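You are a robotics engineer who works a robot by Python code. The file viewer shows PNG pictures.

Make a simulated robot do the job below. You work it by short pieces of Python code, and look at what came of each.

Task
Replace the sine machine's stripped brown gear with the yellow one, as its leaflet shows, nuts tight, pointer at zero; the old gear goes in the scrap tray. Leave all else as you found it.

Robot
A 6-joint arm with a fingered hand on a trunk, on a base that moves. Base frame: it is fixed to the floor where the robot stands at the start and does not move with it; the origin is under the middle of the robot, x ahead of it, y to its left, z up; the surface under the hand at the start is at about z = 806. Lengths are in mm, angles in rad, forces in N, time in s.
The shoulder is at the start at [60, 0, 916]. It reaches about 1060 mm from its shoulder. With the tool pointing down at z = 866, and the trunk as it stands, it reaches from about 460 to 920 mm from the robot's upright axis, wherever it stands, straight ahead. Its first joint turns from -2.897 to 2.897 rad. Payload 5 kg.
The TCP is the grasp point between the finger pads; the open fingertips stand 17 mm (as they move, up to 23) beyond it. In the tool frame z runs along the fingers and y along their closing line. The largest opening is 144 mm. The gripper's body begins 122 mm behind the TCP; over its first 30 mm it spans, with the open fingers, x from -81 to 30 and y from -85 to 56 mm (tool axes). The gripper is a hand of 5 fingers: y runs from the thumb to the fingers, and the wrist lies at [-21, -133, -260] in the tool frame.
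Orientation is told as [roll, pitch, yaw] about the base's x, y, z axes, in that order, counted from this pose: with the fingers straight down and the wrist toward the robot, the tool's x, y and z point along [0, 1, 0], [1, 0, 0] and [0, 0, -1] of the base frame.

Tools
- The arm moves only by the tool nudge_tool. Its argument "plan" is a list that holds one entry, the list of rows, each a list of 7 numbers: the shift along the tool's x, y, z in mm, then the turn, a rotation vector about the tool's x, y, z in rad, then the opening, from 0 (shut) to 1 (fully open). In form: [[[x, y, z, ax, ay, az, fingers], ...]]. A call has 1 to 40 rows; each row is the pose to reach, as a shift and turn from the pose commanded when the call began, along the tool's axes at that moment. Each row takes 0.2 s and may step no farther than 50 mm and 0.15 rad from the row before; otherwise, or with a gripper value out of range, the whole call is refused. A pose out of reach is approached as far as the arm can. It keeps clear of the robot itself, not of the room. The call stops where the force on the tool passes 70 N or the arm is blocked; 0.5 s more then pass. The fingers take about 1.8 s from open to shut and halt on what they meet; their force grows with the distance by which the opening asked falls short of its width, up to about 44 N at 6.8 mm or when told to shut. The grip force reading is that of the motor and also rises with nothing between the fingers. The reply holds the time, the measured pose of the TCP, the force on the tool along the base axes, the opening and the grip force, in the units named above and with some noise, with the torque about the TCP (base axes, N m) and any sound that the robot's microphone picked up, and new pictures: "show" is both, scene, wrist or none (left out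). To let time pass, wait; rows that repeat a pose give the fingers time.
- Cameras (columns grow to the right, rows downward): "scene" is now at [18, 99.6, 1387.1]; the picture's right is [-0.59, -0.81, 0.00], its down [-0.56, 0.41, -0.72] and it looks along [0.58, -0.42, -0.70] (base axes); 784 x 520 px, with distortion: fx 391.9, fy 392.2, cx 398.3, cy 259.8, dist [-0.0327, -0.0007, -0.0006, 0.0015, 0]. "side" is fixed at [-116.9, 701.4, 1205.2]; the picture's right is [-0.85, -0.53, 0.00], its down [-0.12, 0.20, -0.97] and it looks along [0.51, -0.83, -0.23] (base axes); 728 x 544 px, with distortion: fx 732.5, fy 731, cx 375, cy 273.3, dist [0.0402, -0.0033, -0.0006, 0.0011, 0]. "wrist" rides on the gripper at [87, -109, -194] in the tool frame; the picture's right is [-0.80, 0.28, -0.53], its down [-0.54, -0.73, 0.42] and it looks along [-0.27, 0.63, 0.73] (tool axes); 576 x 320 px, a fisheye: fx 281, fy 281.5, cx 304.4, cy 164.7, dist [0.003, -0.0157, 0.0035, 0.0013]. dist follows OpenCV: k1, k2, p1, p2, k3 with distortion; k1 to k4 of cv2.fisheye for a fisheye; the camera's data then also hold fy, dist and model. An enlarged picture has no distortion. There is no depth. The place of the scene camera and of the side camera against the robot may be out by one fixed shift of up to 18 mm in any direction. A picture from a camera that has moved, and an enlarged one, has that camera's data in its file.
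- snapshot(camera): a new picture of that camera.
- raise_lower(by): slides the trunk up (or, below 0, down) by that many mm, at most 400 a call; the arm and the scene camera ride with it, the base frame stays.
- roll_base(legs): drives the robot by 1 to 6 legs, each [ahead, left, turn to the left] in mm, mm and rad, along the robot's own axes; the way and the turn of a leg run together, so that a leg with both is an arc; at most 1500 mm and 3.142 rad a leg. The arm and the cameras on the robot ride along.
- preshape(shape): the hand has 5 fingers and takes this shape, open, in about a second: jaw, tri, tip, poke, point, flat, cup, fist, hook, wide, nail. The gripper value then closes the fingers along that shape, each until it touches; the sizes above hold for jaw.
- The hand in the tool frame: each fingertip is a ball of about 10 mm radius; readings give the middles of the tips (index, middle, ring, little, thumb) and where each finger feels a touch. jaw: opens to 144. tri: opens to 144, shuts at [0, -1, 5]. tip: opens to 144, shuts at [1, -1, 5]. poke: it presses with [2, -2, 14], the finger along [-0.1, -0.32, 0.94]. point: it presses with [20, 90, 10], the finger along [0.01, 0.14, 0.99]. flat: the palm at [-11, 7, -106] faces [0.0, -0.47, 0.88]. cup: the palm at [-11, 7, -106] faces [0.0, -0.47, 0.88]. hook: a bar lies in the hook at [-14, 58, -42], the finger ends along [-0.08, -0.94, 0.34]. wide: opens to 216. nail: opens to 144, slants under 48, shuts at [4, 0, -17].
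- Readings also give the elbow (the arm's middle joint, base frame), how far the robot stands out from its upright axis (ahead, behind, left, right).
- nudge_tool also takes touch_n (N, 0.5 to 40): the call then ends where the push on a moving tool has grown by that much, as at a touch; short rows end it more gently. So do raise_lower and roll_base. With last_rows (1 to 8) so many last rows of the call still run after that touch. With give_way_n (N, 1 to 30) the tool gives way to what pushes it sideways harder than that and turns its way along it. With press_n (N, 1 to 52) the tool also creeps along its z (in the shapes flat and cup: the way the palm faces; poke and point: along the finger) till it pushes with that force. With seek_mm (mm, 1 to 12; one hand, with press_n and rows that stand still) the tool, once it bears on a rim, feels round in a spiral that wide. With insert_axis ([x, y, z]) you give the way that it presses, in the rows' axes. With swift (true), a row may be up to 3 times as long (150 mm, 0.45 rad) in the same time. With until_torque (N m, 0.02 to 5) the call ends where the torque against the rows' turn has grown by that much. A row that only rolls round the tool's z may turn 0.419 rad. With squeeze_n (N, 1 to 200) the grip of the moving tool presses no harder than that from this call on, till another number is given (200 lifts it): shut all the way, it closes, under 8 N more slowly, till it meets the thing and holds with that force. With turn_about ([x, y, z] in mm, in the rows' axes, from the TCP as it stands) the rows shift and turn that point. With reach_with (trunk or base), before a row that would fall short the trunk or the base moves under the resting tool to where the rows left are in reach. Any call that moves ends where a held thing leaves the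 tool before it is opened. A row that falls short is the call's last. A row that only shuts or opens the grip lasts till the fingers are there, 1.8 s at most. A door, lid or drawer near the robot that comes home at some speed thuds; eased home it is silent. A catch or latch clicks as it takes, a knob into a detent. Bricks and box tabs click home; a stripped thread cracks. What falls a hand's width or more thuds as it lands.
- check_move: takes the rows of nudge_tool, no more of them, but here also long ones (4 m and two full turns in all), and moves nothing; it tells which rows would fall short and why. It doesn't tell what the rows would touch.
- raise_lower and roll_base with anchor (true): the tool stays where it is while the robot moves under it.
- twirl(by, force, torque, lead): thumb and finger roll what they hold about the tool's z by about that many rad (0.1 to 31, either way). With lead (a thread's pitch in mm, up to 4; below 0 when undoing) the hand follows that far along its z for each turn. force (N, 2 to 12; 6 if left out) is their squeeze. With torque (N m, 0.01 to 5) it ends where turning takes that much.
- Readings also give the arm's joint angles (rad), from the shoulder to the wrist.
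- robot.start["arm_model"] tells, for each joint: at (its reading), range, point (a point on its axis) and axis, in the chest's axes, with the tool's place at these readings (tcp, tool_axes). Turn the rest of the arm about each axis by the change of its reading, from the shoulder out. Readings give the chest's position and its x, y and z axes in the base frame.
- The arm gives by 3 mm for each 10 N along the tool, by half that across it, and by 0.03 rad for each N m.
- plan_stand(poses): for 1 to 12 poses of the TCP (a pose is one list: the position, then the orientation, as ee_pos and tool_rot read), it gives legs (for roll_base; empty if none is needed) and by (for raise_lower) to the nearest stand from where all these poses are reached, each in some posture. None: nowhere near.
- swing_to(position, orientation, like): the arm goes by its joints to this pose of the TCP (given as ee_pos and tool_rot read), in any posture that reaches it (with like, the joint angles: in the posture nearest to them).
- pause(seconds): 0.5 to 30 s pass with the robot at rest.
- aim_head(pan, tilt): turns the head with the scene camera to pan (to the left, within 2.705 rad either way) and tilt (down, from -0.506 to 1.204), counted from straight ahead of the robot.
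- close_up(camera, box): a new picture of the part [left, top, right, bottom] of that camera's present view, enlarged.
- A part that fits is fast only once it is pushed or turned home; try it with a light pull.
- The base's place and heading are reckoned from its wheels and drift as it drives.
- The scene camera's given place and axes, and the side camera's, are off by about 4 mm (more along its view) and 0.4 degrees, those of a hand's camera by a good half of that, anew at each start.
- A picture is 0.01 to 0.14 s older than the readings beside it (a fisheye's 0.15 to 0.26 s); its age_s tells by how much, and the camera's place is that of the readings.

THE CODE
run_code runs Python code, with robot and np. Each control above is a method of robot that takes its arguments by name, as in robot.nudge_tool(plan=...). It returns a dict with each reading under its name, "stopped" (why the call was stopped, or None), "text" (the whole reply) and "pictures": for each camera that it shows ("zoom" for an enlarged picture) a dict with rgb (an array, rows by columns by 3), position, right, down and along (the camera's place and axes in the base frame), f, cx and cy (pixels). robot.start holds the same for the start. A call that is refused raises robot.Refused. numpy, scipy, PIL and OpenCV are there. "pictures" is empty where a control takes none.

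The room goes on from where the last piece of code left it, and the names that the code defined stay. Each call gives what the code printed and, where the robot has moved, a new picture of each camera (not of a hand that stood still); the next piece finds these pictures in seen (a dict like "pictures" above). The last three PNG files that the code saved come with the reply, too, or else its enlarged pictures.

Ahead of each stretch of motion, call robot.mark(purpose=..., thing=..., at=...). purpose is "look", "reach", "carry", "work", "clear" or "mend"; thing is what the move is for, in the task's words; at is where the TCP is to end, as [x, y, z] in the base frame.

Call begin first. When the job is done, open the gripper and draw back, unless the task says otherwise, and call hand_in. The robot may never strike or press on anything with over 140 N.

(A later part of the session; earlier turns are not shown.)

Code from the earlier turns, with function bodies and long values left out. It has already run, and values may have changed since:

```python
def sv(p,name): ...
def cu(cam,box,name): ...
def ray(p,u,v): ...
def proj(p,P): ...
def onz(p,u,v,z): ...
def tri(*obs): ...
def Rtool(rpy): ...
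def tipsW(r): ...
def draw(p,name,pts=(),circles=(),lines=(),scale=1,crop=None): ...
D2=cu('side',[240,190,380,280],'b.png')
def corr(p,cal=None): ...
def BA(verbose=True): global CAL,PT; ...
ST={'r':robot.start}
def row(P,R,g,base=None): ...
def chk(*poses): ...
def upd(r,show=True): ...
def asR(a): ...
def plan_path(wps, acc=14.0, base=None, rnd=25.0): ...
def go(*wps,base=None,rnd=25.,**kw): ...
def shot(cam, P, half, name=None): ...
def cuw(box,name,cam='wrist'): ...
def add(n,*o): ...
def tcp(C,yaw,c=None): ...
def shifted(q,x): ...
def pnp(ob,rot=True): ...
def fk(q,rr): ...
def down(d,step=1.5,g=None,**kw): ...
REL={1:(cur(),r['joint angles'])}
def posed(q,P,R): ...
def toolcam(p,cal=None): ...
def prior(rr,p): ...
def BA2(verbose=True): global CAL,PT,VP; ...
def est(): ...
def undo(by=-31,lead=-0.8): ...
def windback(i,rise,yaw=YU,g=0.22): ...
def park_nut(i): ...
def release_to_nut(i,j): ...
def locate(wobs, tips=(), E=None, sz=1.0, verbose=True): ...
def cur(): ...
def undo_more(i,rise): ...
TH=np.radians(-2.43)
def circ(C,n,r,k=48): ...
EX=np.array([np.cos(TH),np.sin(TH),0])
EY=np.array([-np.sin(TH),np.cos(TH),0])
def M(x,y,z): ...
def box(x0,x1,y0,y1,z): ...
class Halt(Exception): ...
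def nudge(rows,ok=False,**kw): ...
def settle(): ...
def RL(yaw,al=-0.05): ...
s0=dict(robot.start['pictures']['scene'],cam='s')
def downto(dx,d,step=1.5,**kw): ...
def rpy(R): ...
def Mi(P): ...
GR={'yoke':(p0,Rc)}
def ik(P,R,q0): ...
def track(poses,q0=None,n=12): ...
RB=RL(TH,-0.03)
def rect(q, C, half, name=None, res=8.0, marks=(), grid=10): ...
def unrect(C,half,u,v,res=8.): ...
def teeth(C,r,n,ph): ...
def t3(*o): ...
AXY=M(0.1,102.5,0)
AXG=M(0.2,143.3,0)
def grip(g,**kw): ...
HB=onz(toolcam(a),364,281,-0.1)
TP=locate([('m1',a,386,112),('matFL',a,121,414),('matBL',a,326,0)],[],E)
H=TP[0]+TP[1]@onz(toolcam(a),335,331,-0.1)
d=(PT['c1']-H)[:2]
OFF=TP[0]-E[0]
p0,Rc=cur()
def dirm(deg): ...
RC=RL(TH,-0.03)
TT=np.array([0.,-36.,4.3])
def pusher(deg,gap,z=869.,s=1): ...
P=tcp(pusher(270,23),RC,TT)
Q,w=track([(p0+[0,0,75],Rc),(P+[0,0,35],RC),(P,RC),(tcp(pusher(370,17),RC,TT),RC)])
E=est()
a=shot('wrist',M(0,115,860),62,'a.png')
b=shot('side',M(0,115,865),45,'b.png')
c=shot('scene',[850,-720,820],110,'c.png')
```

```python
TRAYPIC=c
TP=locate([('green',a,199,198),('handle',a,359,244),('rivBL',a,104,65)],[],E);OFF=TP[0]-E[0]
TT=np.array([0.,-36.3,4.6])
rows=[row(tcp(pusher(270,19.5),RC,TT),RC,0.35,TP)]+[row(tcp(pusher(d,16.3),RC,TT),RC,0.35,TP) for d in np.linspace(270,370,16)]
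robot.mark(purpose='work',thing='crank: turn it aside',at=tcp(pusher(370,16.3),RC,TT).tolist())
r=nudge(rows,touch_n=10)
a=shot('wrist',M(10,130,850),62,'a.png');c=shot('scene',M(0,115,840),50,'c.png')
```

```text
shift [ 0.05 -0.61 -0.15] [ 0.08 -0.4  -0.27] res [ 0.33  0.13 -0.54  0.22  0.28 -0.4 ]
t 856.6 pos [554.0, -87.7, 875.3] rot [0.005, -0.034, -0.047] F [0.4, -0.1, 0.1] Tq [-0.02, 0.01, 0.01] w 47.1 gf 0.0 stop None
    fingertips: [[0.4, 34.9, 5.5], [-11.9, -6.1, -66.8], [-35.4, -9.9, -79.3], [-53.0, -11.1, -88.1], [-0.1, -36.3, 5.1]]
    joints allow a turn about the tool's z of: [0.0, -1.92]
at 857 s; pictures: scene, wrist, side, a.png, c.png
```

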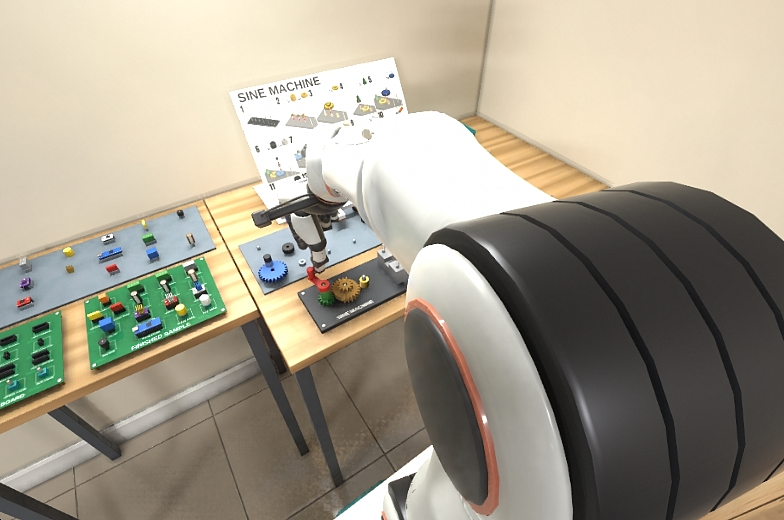

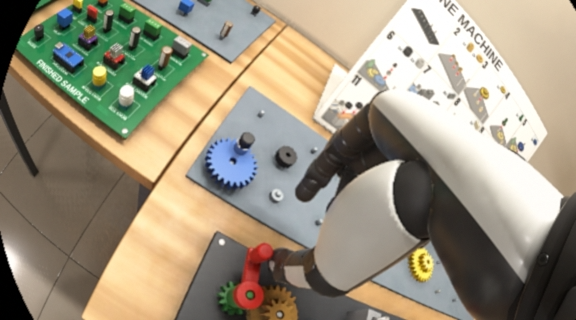

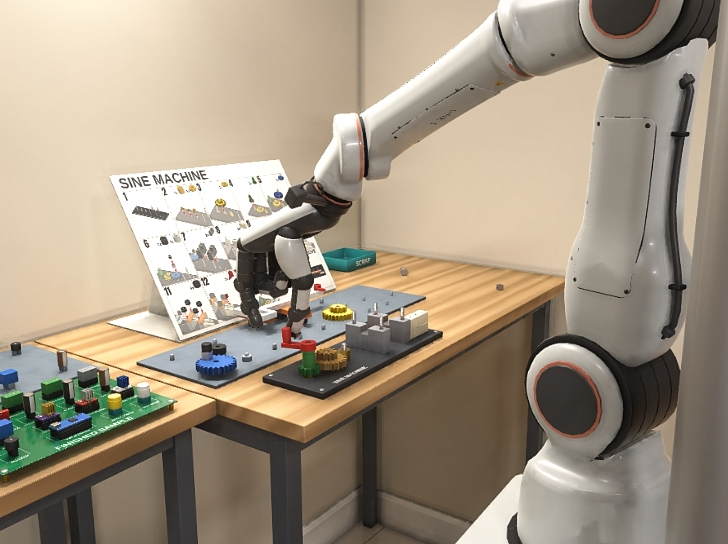

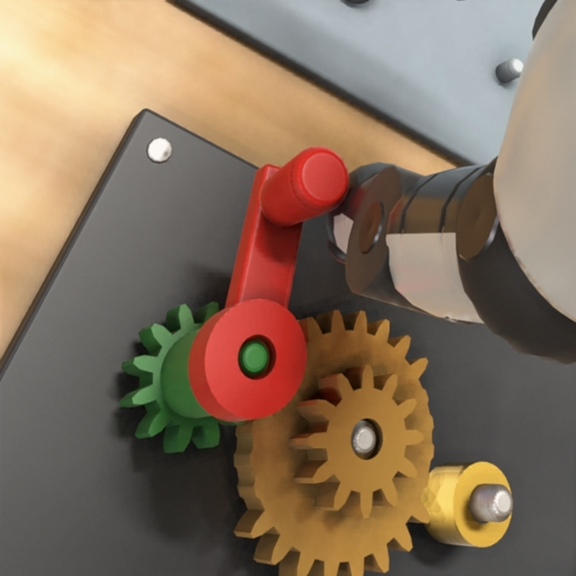

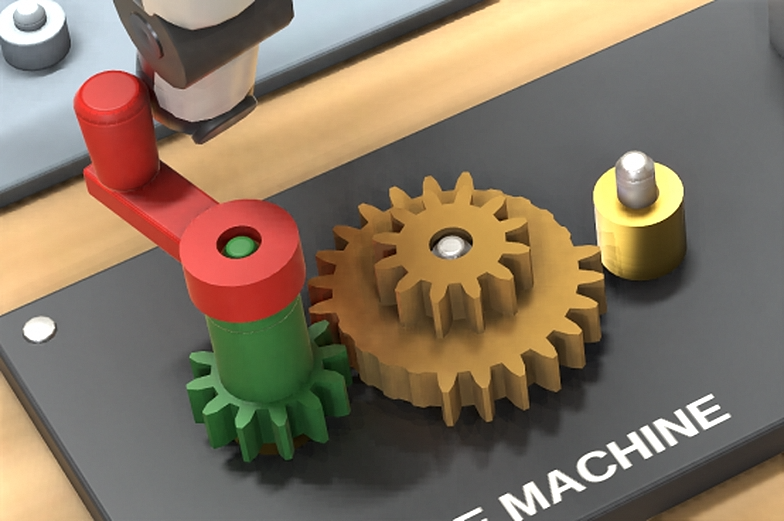

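```python
qc=corr(c)
rect(qc,AXY+[0,0,837.4],25,'a.png',res=12,marks=[(AXY+[0,0,837.4],15.4),(AXY+[0,0,837.4],4.15)]+teeth(AXY+[0,0,837.4],15.4,12,0))
rect(qc,AXG+[0,0,826.4],25,'b.png',res=12,marks=[(AXG+[0,0,826.4],15.4)]+teeth(AXG+[0,0,826.4],15.4,12,10))
h=Mi(onz(qc,109,91,879.4));print('handle',h,np.degrees(np.arctan2(h[1]-143.3,h[0]-0.2)))
qt=corr(TRAYPIC)
print('tray FL',tri((qt,341,309),(corr(D2),568,398)),'FR',tri((qt,563,234),(corr(D2),707,362)),'BR',tri((qt,412,150),(corr(D2),545,339)))
for uv in [(341,309),(563,234),(412,150),(197,213)]: print(onz(qt,*uv,832))
print(onz(qt,341,376,802.5),'wall',onz(qt,572,110,802.5),onz(qt,90,255,802.5),onz(qt,784,228,802.5),'bolt',onz(qt,655,440,808))
```

```text
handle [ 32.51 152.74 879.4 ] 16.280335005156658
tray FL (array([ 805.4 , -653.54,  836.14]), array([0.61, 0.61])) FR (array([ 811.57, -778.57,  829.52]), array([0.53, 0.53])) BR (array([ 904.74, -780.55,  829.89]), array([0.7, 0.7]))
[ 812.33 -659.52  832.  ]
[ 808.85 -774.94  832.  ]
[ 902.55 -777.65  832.  ]
[ 909.16 -666.18  832.  ]
[ 812.39 -663.08  802.5 ] wall [ 939.01 -912.23  802.5 ] [ 952.39 -645.59  802.5 ] [ 800.49 -902.73  802.5 ] bolt [ 697.84 -720.46  808.  ]
at 857 s; pictures: a.png, b.png
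```

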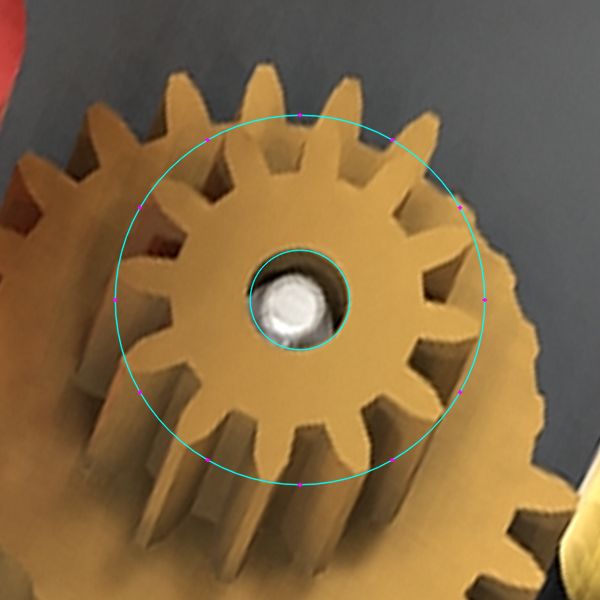

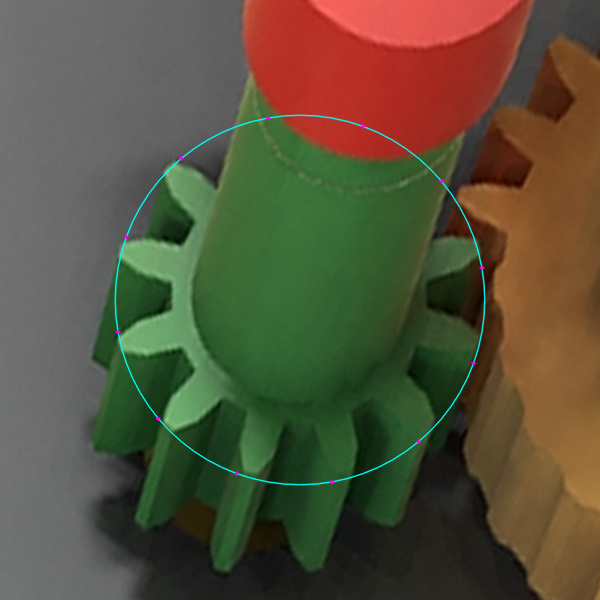

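```python
s0c=corr(s0)
for z in (100,170): print(z,[onz(s0c,*uv,z) for uv in [(540,372),(640,465),(598,517),(497,407)]])
print('leg',onz(s0c,530,352,0),'leg2',onz(s0c,337,483,0),'cab',onz(s0c,660,517,0),onz(s0c,692,480,0))
for pitch in (0,-0.2,-0.35):
    r=robot.plan_stand(poses=[[852,-712,835,0,pitch,-0.55],[830,-690,900,0,pitch,-0.55]]);print(pitch,r['text'])
```

```text
100 [array([ 312.09, -764.74,  100.  ]), array([ -88.34, -760.44,  100.  ]), array([ -93.86, -531.59,  100.  ]), array([ 311.05, -539.02,  100.  ])]
170 [array([ 296.03, -717.7 ,  170.  ]), array([ -82.56, -713.63,  170.  ]), array([ -87.78, -497.27,  170.  ]), array([ 295.04, -504.29,  170.  ])]
leg [ 420.07 -871.63    0.  ] leg2 [454.6   17.59   0.  ] cab [-220.03 -735.1     0.  ] [-228.18 -922.38    0.  ]
0 legs: None
by: None
-0.2 legs: [[75.0, -150.0, 0.0], [0.0, 0.0, -0.262]]
by: 100.0
-0.35 legs: [[75.0, -150.0, 0.0]]
by: 100.0
at 857 s; pictures: scene, wrist, side
```

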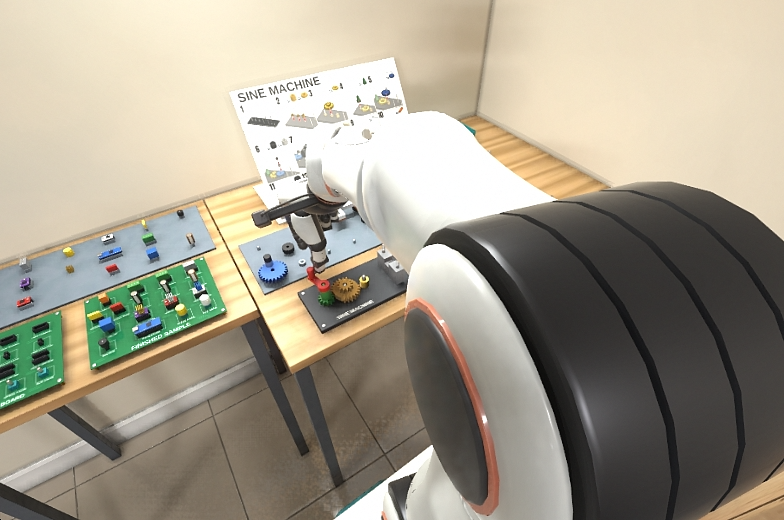

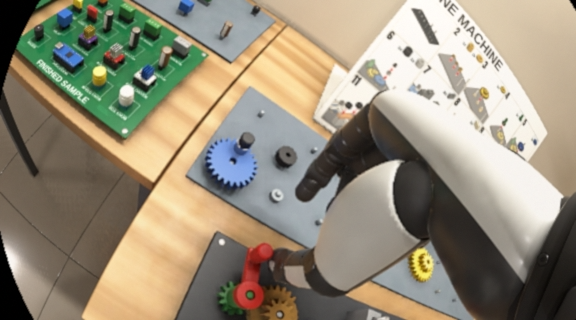

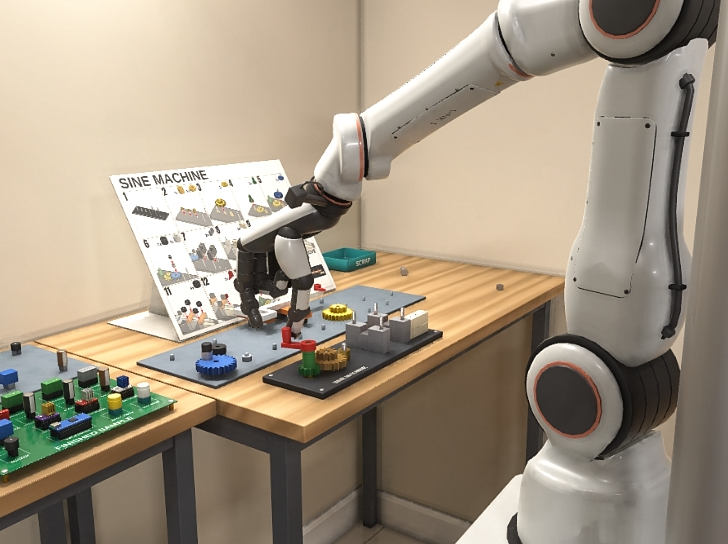

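```python
p0,Rc=cur()
RG=RL(TH+0.11,-0.04)
CG=np.array([0.3,-0.9,5.0])
P=tcp(AXY+[0,0,836.4],RG,CG);print(P)
robot.mark(purpose='reach',thing='brown gear',at=P.tolist())
go((p0+[-3,-28,2],None,0.33,15),(P+[0,0,32],RG,0.27,25),(P+[0,0,17],RG,0.265,8),rnd=12);settle();E=est()
a=shot('wrist',M(0,110,840),58,'a.png');b=shot('side',M(0,102,842),35,'b.png')
print(proj(posed(toolcam(a),E[0]+OFF,E[1]),[PT['green'],PT['rivBL'],PT['pinY'],PT['pinB']]))
```

```text
[ 481.81 -117.22  841.43]
t 858.6 pos [482.2, -115.5, 857.7] rot [-0.003, -0.039, 0.067] F [-0.2, 0.3, -1.0] Tq [0.02, 0.01, 0.03] w 39.5 gf 0.0 stop None
    fingertips: [[-0.4, 28.5, 5.7], [-12.2, -4.4, -66.6], [-35.7, -9.5, -78.3], [-53.0, -11.1, -88.1], [0.3, -31.3, 3.9]]
    joints allow a turn about the tool's z of: [0.175, -1.571]
settled [ 482.39 -117.3   858.67] mean F [-0.02, -0.1, -0.19]
[[217.71 136.38]
 [125.82   9.47]
 [316.3  288.02]
 [456.59 389.63]]
at 859 s; pictures: scene, wrist, side, a.png, b.png
```

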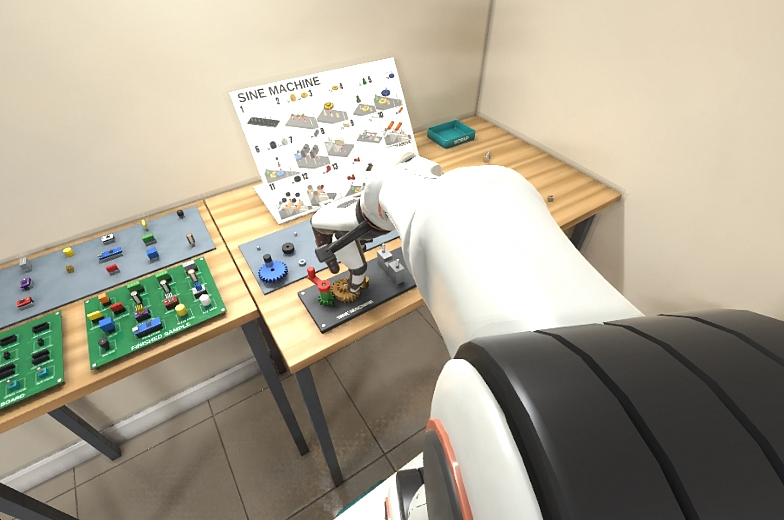

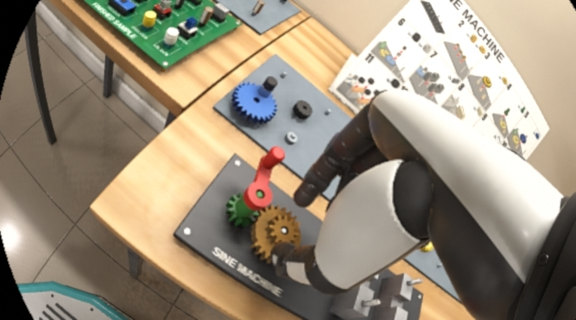

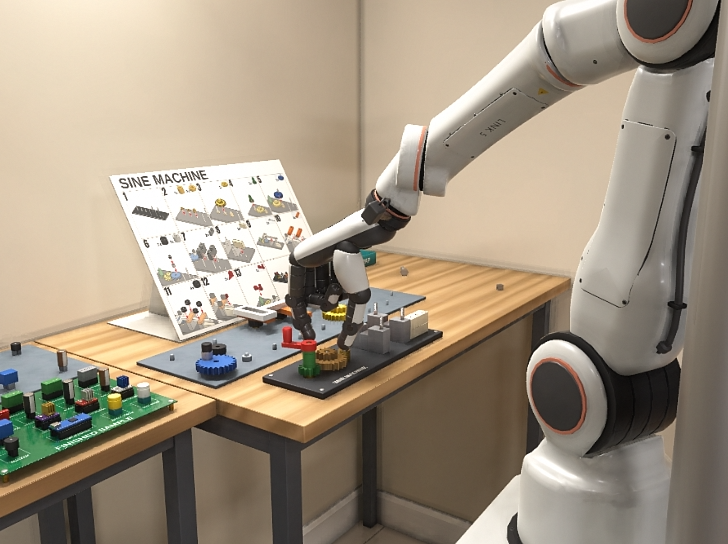

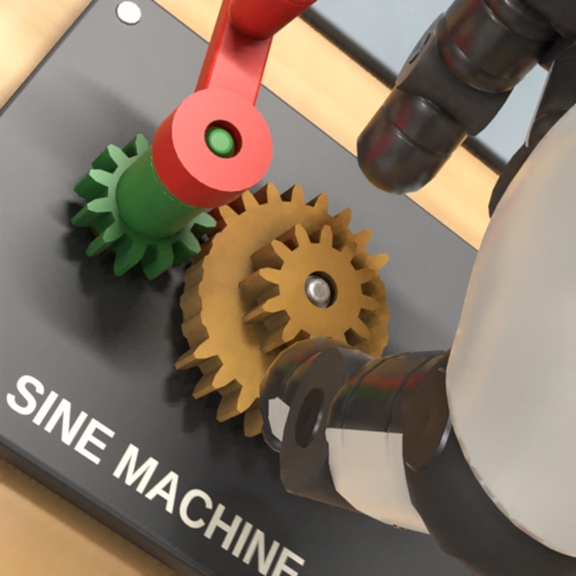

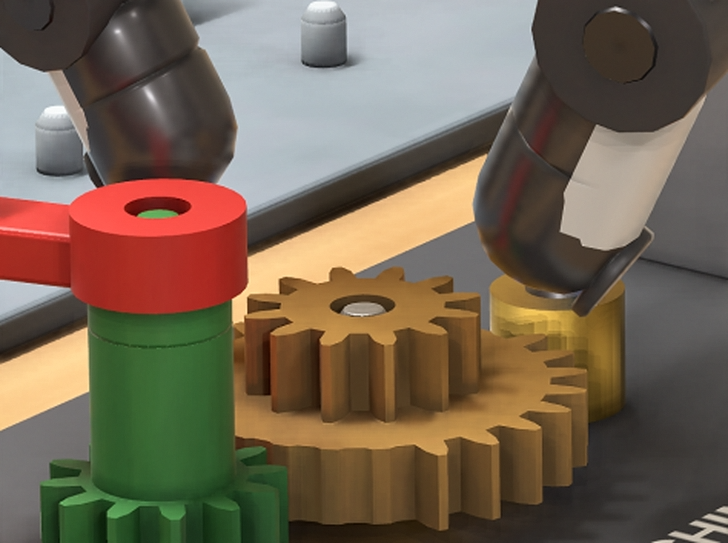

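```python
TP=locate([('green',a,220,140),('rivBL',a,128,13),('pinY',a,317,290)],[],E);OFF=TP[0]-E[0];print(TP[0])
rows=plan_path([(P+[0,0,5],RG,0.255,4),(P+[0,0,-1.5],RG,0.25,1.3)],base=TP,rnd=1)
r=nudge(rows,touch_n=1.5);print(cur()[0],P)
b=shot('side',M(0,102,835),35,'b.png');a=shot('wrist',M(0,105,835),45,'a.png')
```

```text
shift [-0.02  0.21  0.54] [ 0.06 -0.05  0.11] res [-0.21 -0.18 -0.24 -0.35  0.53  0.42]
[ 482.32 -116.48  859.37]
t 861.6 pos [481.0, -116.2, 839.1] rot [-0.003, -0.039, 0.067] F [-0.6, 0.4, 2.0] Tq [-0.02, 0.08, -0.01] w 36.4 gf 0.1 stop stopped in row 9: the force on the tool changed by as much as was asked; the commanded pose now lies on the row's line, as far along as the tool got
    fingertips: [[0.5, 28.9, 4.6], [-12.2, -4.4, -66.6], [-34.3, -10.1, -78.7], [-51.6, -11.3, -88.0], [0.4, -29.8, 4.3]]
    touch: [-, -, -, -, [-0.8, -29.0, 14.0]]
    joints allow a turn about the tool's z of: [0.0, -1.571]
    stopped in row 9: the force on the tool changed by as much as was asked; the commanded pose now lies on the row's line, as far along as the tool got
[ 481.42 -116.56  840.2 ] [ 481.81 -117.22  841.43]
at 862 s; pictures: scene, wrist, side, b.png, a.png
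```

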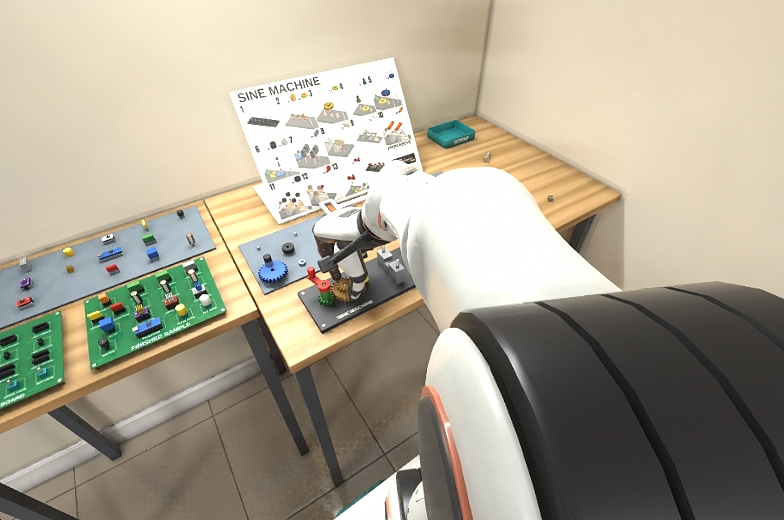

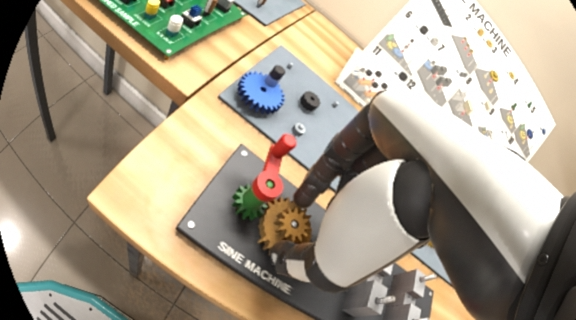

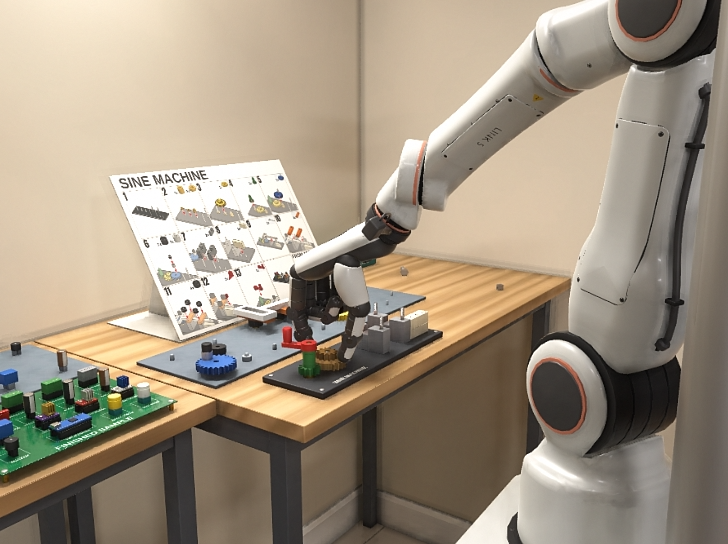

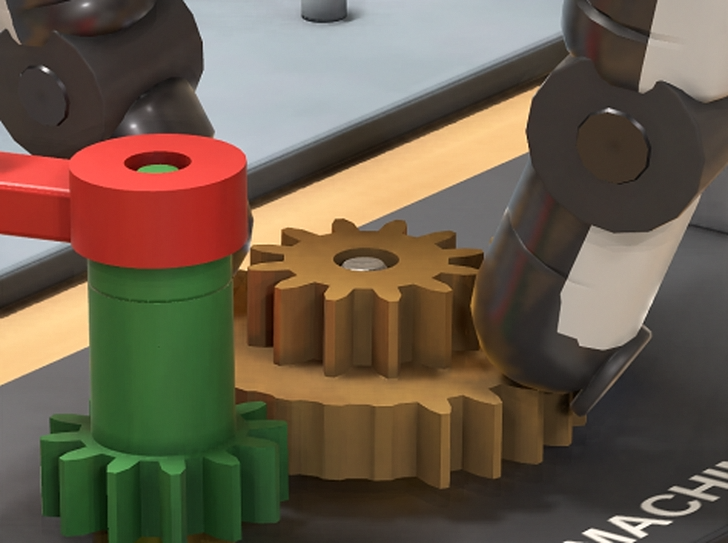

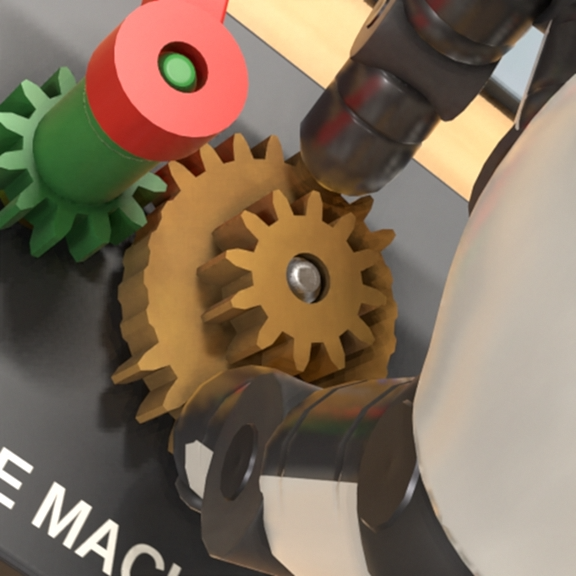

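```python
r=grip(0,squeeze_n=18)
p0,Rc=cur();GR['brown']=(p0,Rc)
robot.mark(purpose='carry',thing='brown gear',at=[852,-712,835])
r=go((p0+[0,0,24],None,0,3.5),(p0+[0,0,32]-7*EY,None,0,4),rnd=2);settle();E=est()
b=shot('side',M(0,102,848),40,'b.png');a=shot('wrist',M(0,100,860),45,'a.png')
```

```text
t 862.3 pos [481.1, -116.2, 839.5] rot [-0.003, -0.039, 0.067] F [-0.3, -0.4, 3.2] Tq [0.01, 0.05, -0.02] w 30.2 gf 18.3 stop None
    mean force: [-0.67, 0.3, 2.2]
    fingertips: [[-0.1, 26.0, 5.8], [-12.3, -4.9, -68.4], [-34.3, -10.1, -78.7], [-51.2, -10.5, -89.9], [-0.4, -26.9, 5.4]]
    touch: [[-3.6, 27.7, 17.4], -, -, -, [-2.6, -27.9, 15.2]]
    joints allow a turn about the tool's z of: [0.0, -1.571]
t 864.9 pos [481.3, -123.5, 872.9] rot [-0.001, -0.04, 0.067] F [0.3, -0.9, -0.6] Tq [0.0, 0.01, 0.05] w 32.2 gf 7.9 stop None
    fingertips: [[0.1, 25.6, 5.2], [-12.3, -2.5, -82.8], [-35.2, -7.1, -91.9], [-52.2, -6.6, -100.2], [-0.2, -27.6, 3.7]]
    touch: [[-3.0, 27.8, 16.1], -, -, -, [-2.4, -29.9, 16.0]]
    joints allow a turn about the tool's z of: [0.175, -1.571]
settled [ 481.45 -123.64  873.25] mean F [0.0, 0.3, -0.09]
at 865 s; pictures: scene, wrist, side, b.png, a.png
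```

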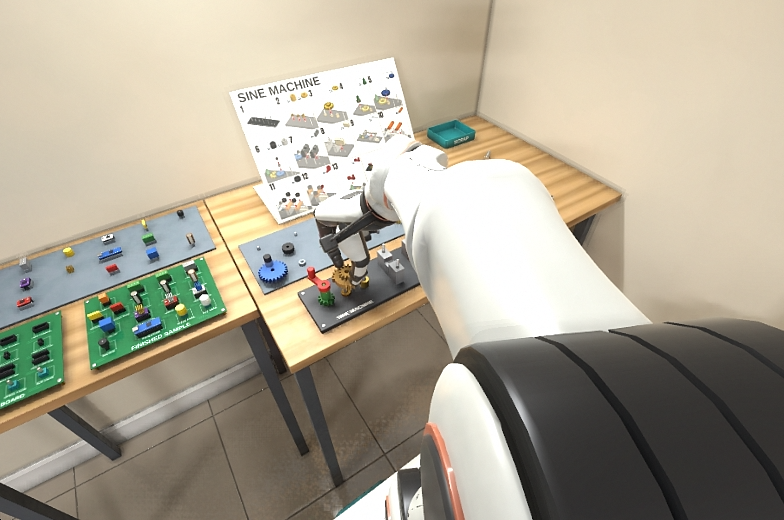

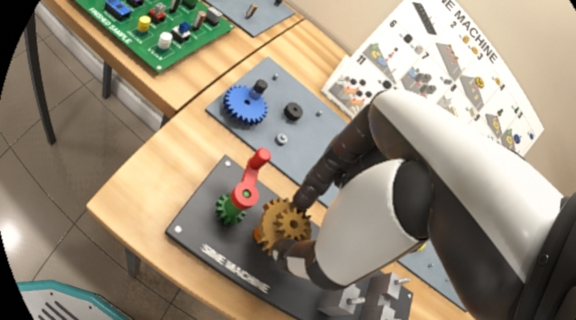

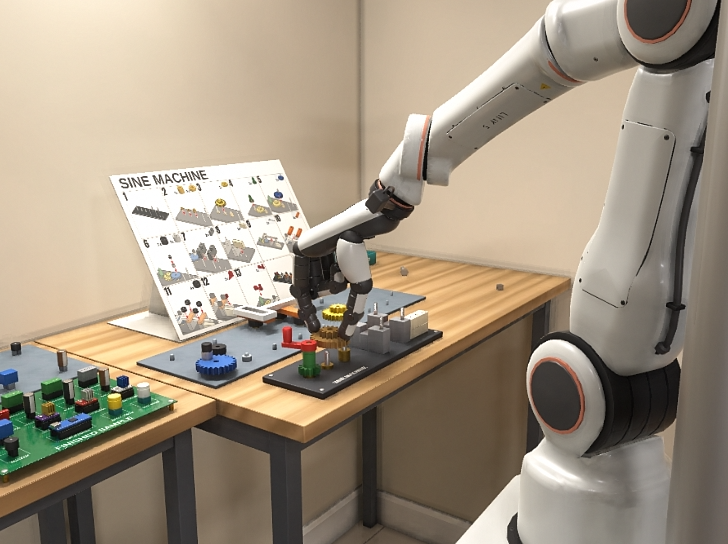

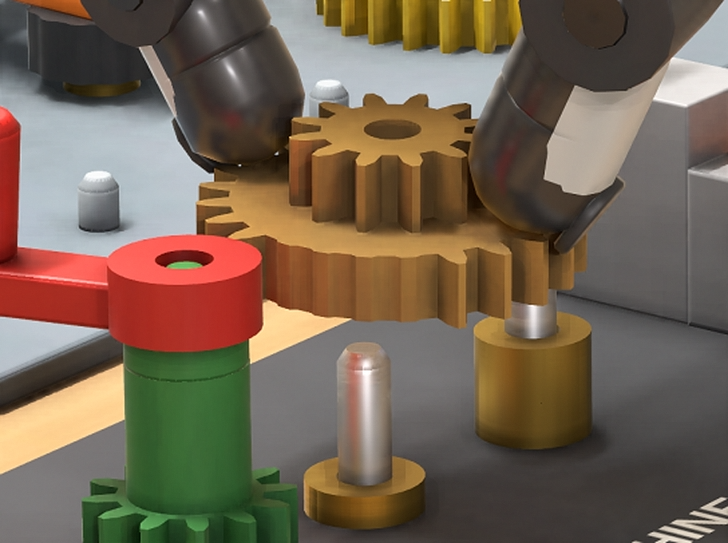

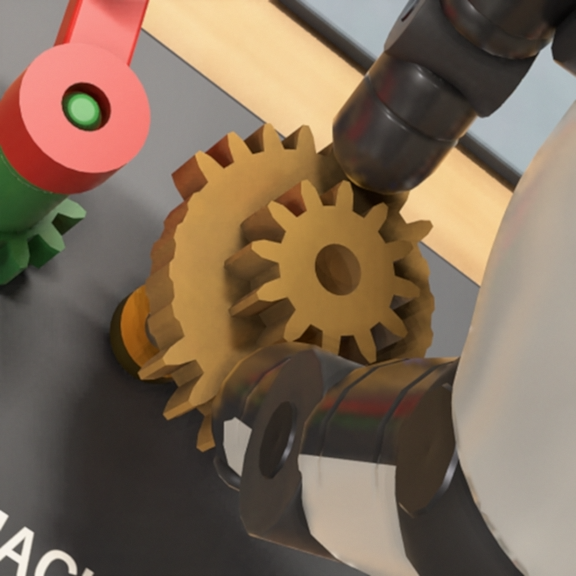

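```python
a0=a;b0=b
r=upd(robot.pause(seconds=3))
b=shot('side',M(0,102,848),40,'b.png');a=shot('wrist',M(0,100,860),45,'a.png')
```

```text
t 868.4 pos [481.4, -123.5, 872.9] rot [-0.003, -0.04, 0.067] F [0.0, 0.0, -0.1] Tq [0.01, -0.04, -0.01] w 32.2 gf 7.6 stop None
    mean force: [0.0, -0.11, -0.16]
    fingertips: [[0.1, 25.6, 5.2], [-12.3, -2.5, -82.8], [-35.2, -7.1, -91.9], [-52.2, -6.6, -100.2], [-0.2, -27.6, 3.7]]
    touch: [[-3.3, 27.6, 16.0], -, -, -, [-3.0, -29.3, 15.3]]
at 868 s; pictures: scene, wrist, side, b.png, a.png
```

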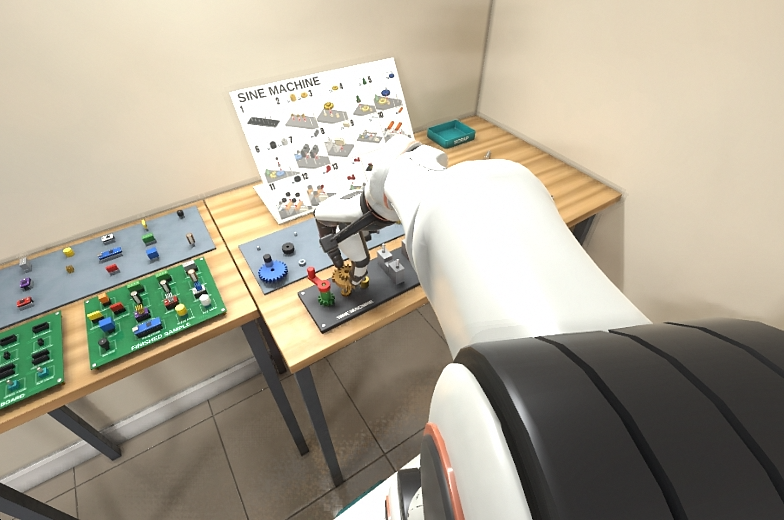

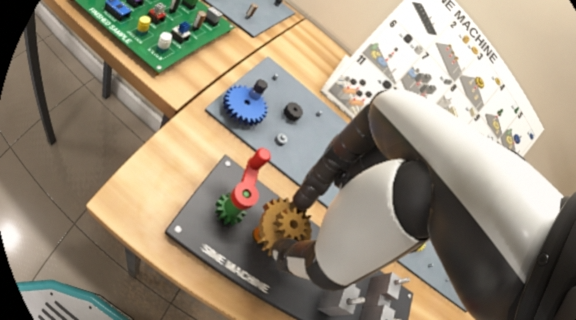

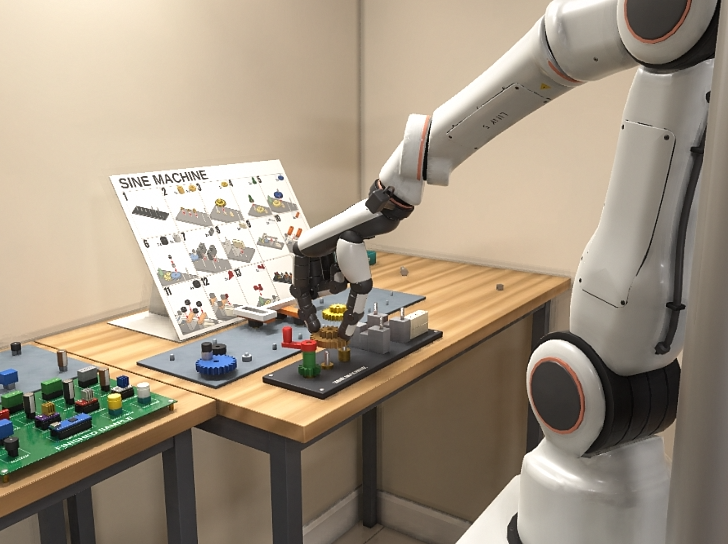

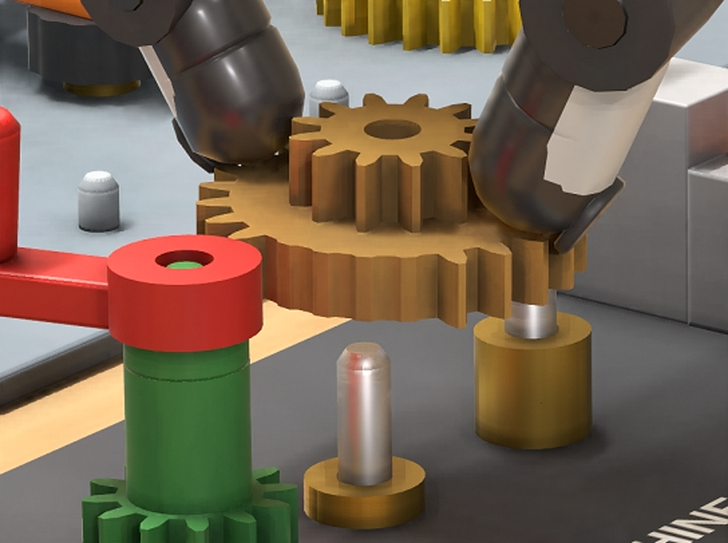

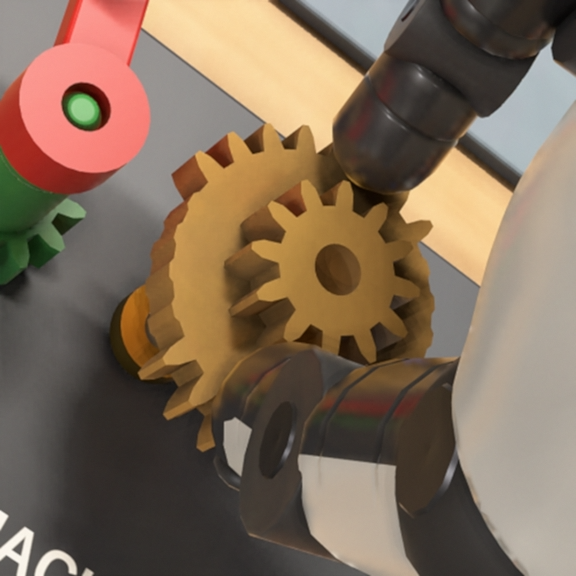

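```python
p0,Rc=cur()
GC=np.array([0.,-1.,14.5])  # centre of the large wheel's top face in the tool frame
for base in ([100,-145,0],[80,-145,0],[100,-145,60]):
  for pitch,yaw in ((-0.25,-0.62),(-0.35,-0.62),(-0.45,-0.62),(-0.35,-0.45)):
    Rt=Rtool([0,pitch,yaw]);Pt=tcp([858,-718,832],Rt,GC)
    Q,w=track([(np.array([560,-300,915.]),Rtool([0,-0.1,-0.3])),(np.array([640,-520,905.]),Rt),(Pt+[0,0,45]-np.array(base),Rt),(Pt-np.array(base),Rt)])
    print(base,pitch,yaw,'J4 min',Q[:,2].min().round(2),'err',round(w,1),Q[-1])
```

```text
[100, -145, 0] -0.25 -0.62 J4 min 0.8 err 0.2 [ 0.73  0.89  0.89  0.05  0.56 -0.39]
[100, -145, 0] -0.35 -0.62 J4 min 1.0 err 0.2 [ 0.74  0.81  1.07  0.27  0.33 -0.49]
[100, -145, 0] -0.45 -0.62 J4 min 1.16 err 0.2 [ 0.74  0.76  1.2   0.89  0.16 -1.02]
[100, -145, 0] -0.35 -0.45 J4 min 0.92 err 0.2 [ 0.79  0.86  0.99  0.61  0.5  -1.01]
[80, -145, 0] -0.25 -0.62 J4 min 0.65 err 0.2 [ 0.72  0.96  0.76 -0.01  0.62 -0.35]
[80, -145, 0] -0.35 -0.62 J4 min 0.9 err 0.2 [ 0.72  0.87  0.97  0.17  0.37 -0.4 ]
[80, -145, 0] -0.45 -0.62 J4 min 1.07 err 0.2 [ 0.72  0.81  1.12  0.63  0.17 -0.76]
[80, -145, 0] -0.35 -0.45 J4 min 0.81 err 0.2 [ 0.77  0.92  0.89  0.52  0.52 -0.91]
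[100, -145, 60] -0.25 -0.62 J4 min 0.91 err 0.2 [ 0.73  0.93  0.96  0.14  0.43 -0.41]
[100, -145, 60] -0.35 -0.62 J4 min 1.08 err 0.2 [ 0.74  0.87  1.12  0.5   0.22 -0.66]
[100, -145, 60] -0.45 -0.62 J4 min 1.22 err 0.2 [ 0.74  0.83  1.24  1.75  0.13 -1.87]
[100, -145, 60] -0.35 -0.45 J4 min 1.01 err 0.2 [ 0.79  0.91  1.04  0.83  0.41 -1.2 ]
at 868 s; pictures: none, as the robot has not moved
```

```python
Rt=Rtool([0,-0.28,-0.62])
r=go((p0+[0,-3,35],None,0,8),(np.array([555,-230,915.]),Rtool([0,-0.05,-0.15]),0,24),(np.array([570,-420,910.]),Rtool([0,-0.18,-0.45]),0,28),(np.array([640,-520,905.]),Rt,0,28),rnd=35)
```

```text
t 873.5 pos [638.7, -519.7, 899.7] rot [0.005, -0.274, -0.619] F [0.8, 0.5, -0.4] Tq [0.01, -0.01, -0.02] w 31.1 gf 7.7 stop None
    fingertips: [[-0.1, 25.5, 6.0], [-12.5, -3.2, -83.9], [-36.7, -6.6, -93.3], [-52.3, -6.6, -101.0], [-0.2, -27.6, 3.7]]
    touch: [[-1.7, 27.8, 16.9], -, -, -, [-3.6, -29.2, 16.2]]
    joints allow a turn about the tool's z of: [0.0, 0.0]
at 874 s; pictures: scene, wrist, side
```

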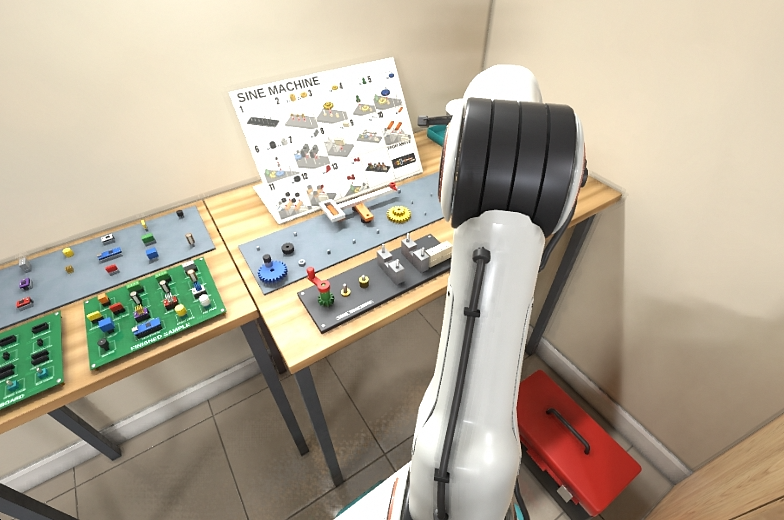

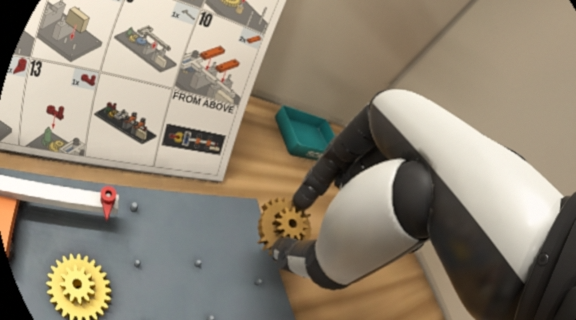

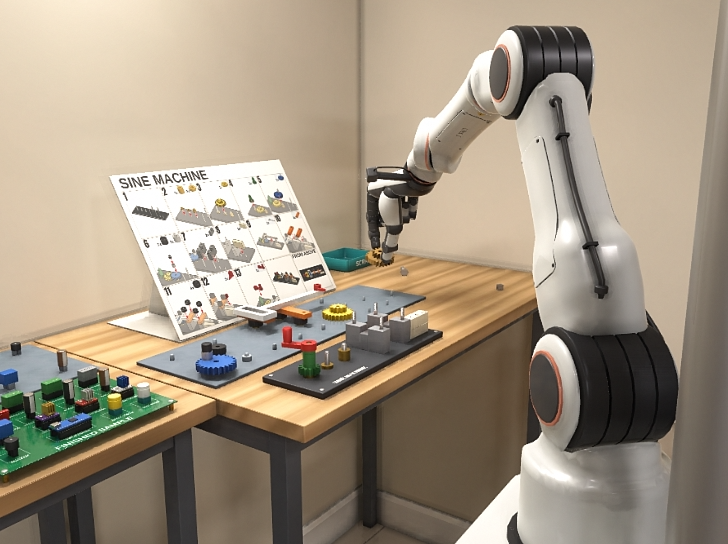

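```python
SY=shot('scene',[621,-345,820],45);SM=shot('scene',M(0,100,830),60);SG=shot('scene',M(0,-30,850),60,'c.png');DY=shot('side',[621,-345,820],35)
AXN=np.r_[PT['yel'][:2],0]
rect(corr(SY),AXN+[0,0,827.4],36,'a.png',res=10,marks=[(AXN+[0,0,827.4],15.4),(AXN+[0,0,827.4],4.15)]+teeth(AXN+[0,0,827.4],15.4,12,0))
rect(corr(SY),AXN+[0,0,816.4],36,'b.png',res=10,marks=[(AXN+[0,0,816.4],28.8)]+teeth(AXN+[0,0,816.4],28.8,24,0))
print(ST['r']['robot x, y, heading'],ST['r']['chest position'])
r=upd(robot.roll_base(legs=[[70,-135,0]]));print(r['robot x, y, heading'],r['chest position'])
```

```text
[3.3, -1.7, -0.0] [0.6, -1.9, 915.8]
t 875.2 pos [709.8, -656.6, 900.7] rot [0.007, -0.273, -0.62] F [-0.7, 0.4, -0.1] Tq [0.01, 0.0, 0.02] w 31.4 gf 8.5 stop None
    fingertips: [[0.7, 25.7, 6.5], [-12.5, -3.2, -83.9], [-36.7, -6.6, -93.3], [-52.3, -6.6, -101.0], [0.4, -25.7, 3.9]]
    touch: [[-1.9, 28.6, 17.2], -, -, -, [-2.5, -29.5, 15.6]]
[74.0, -133.7, 0.0] [71.3, -136.2, 915.8]
at 875 s; pictures: scene, wrist, side, c.png, a.png, b.png
```

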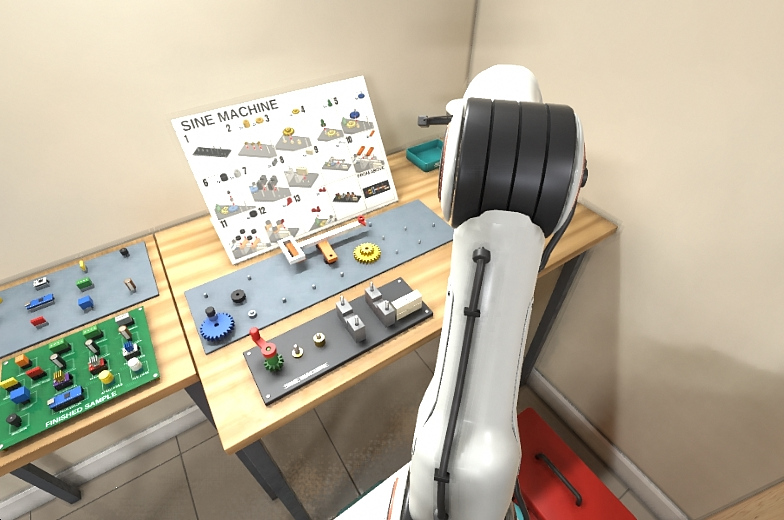

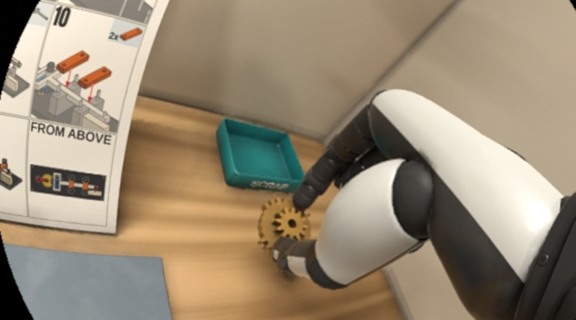

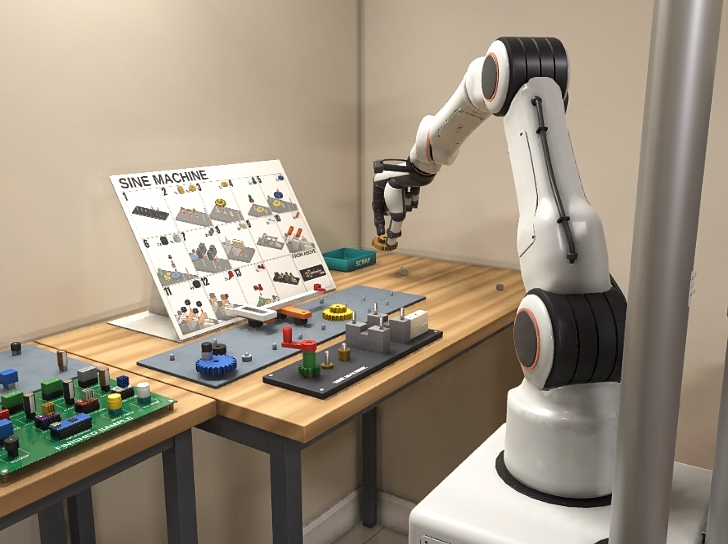

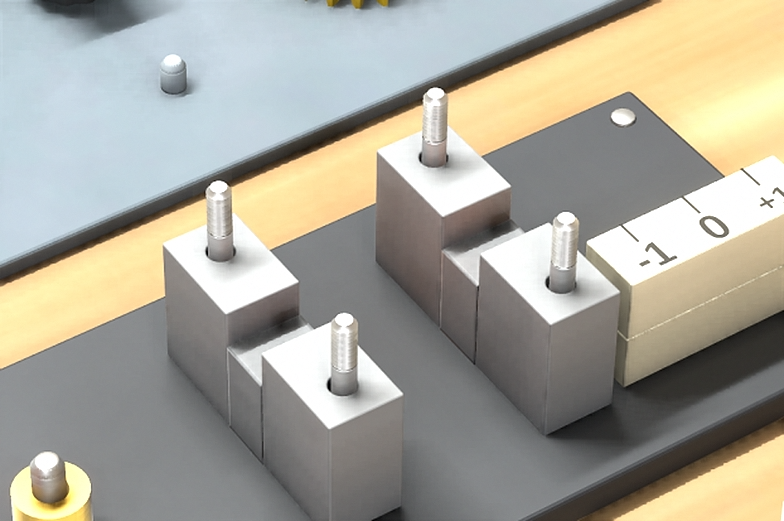

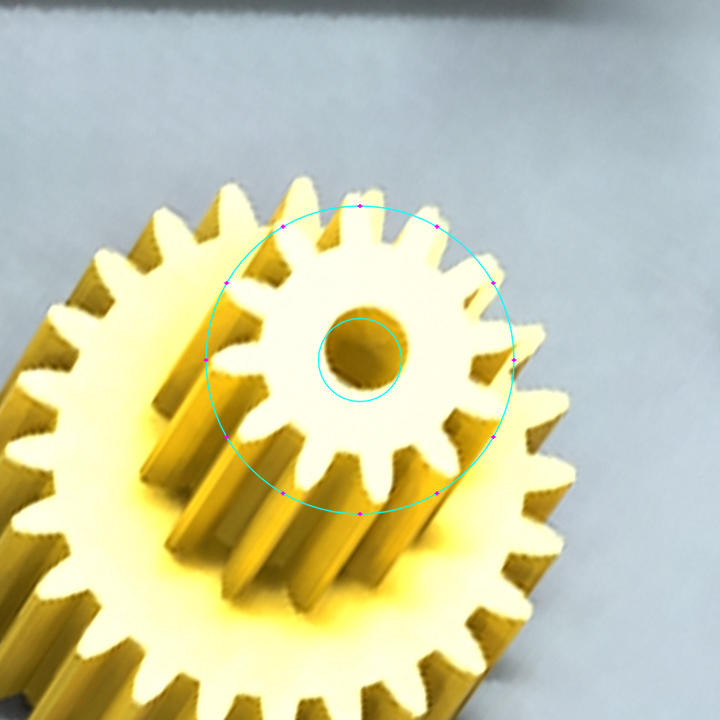

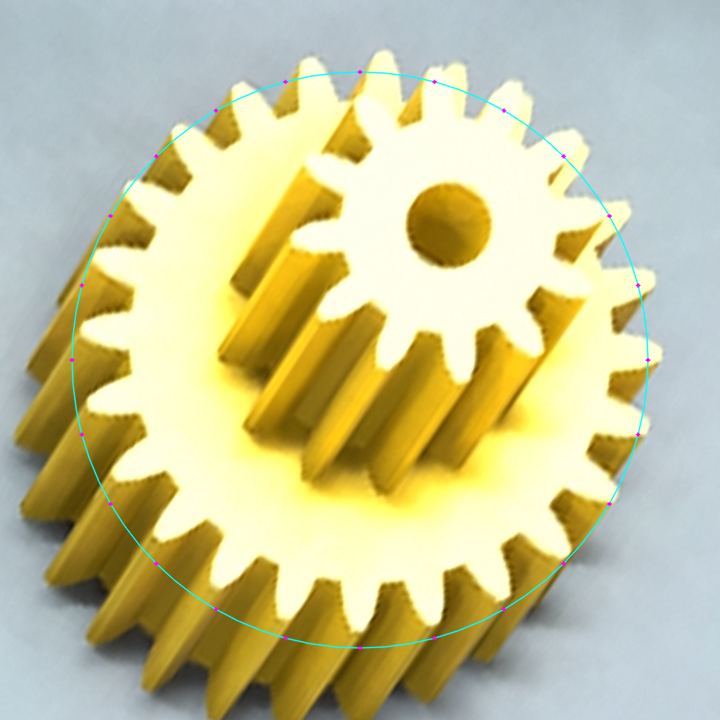

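```python
settle();E=est()
a=cuw([205,100,315,210],'a.png')
qa=posed(toolcam(a),*E)
print(proj(qa,[[812,-659,832],[809,-775,832],[903,-778,832],[908,-664,832]]))
```

```text
settled [ 709.57 -656.45  902.1 ] mean F [0.08, -0.23, -0.82]
[[171.93 385.26]
 [533.05 424.78]
 [434.53 189.01]
 [105.62 102.32]]
at 876 s; pictures: scene, wrist, side, a.png
```

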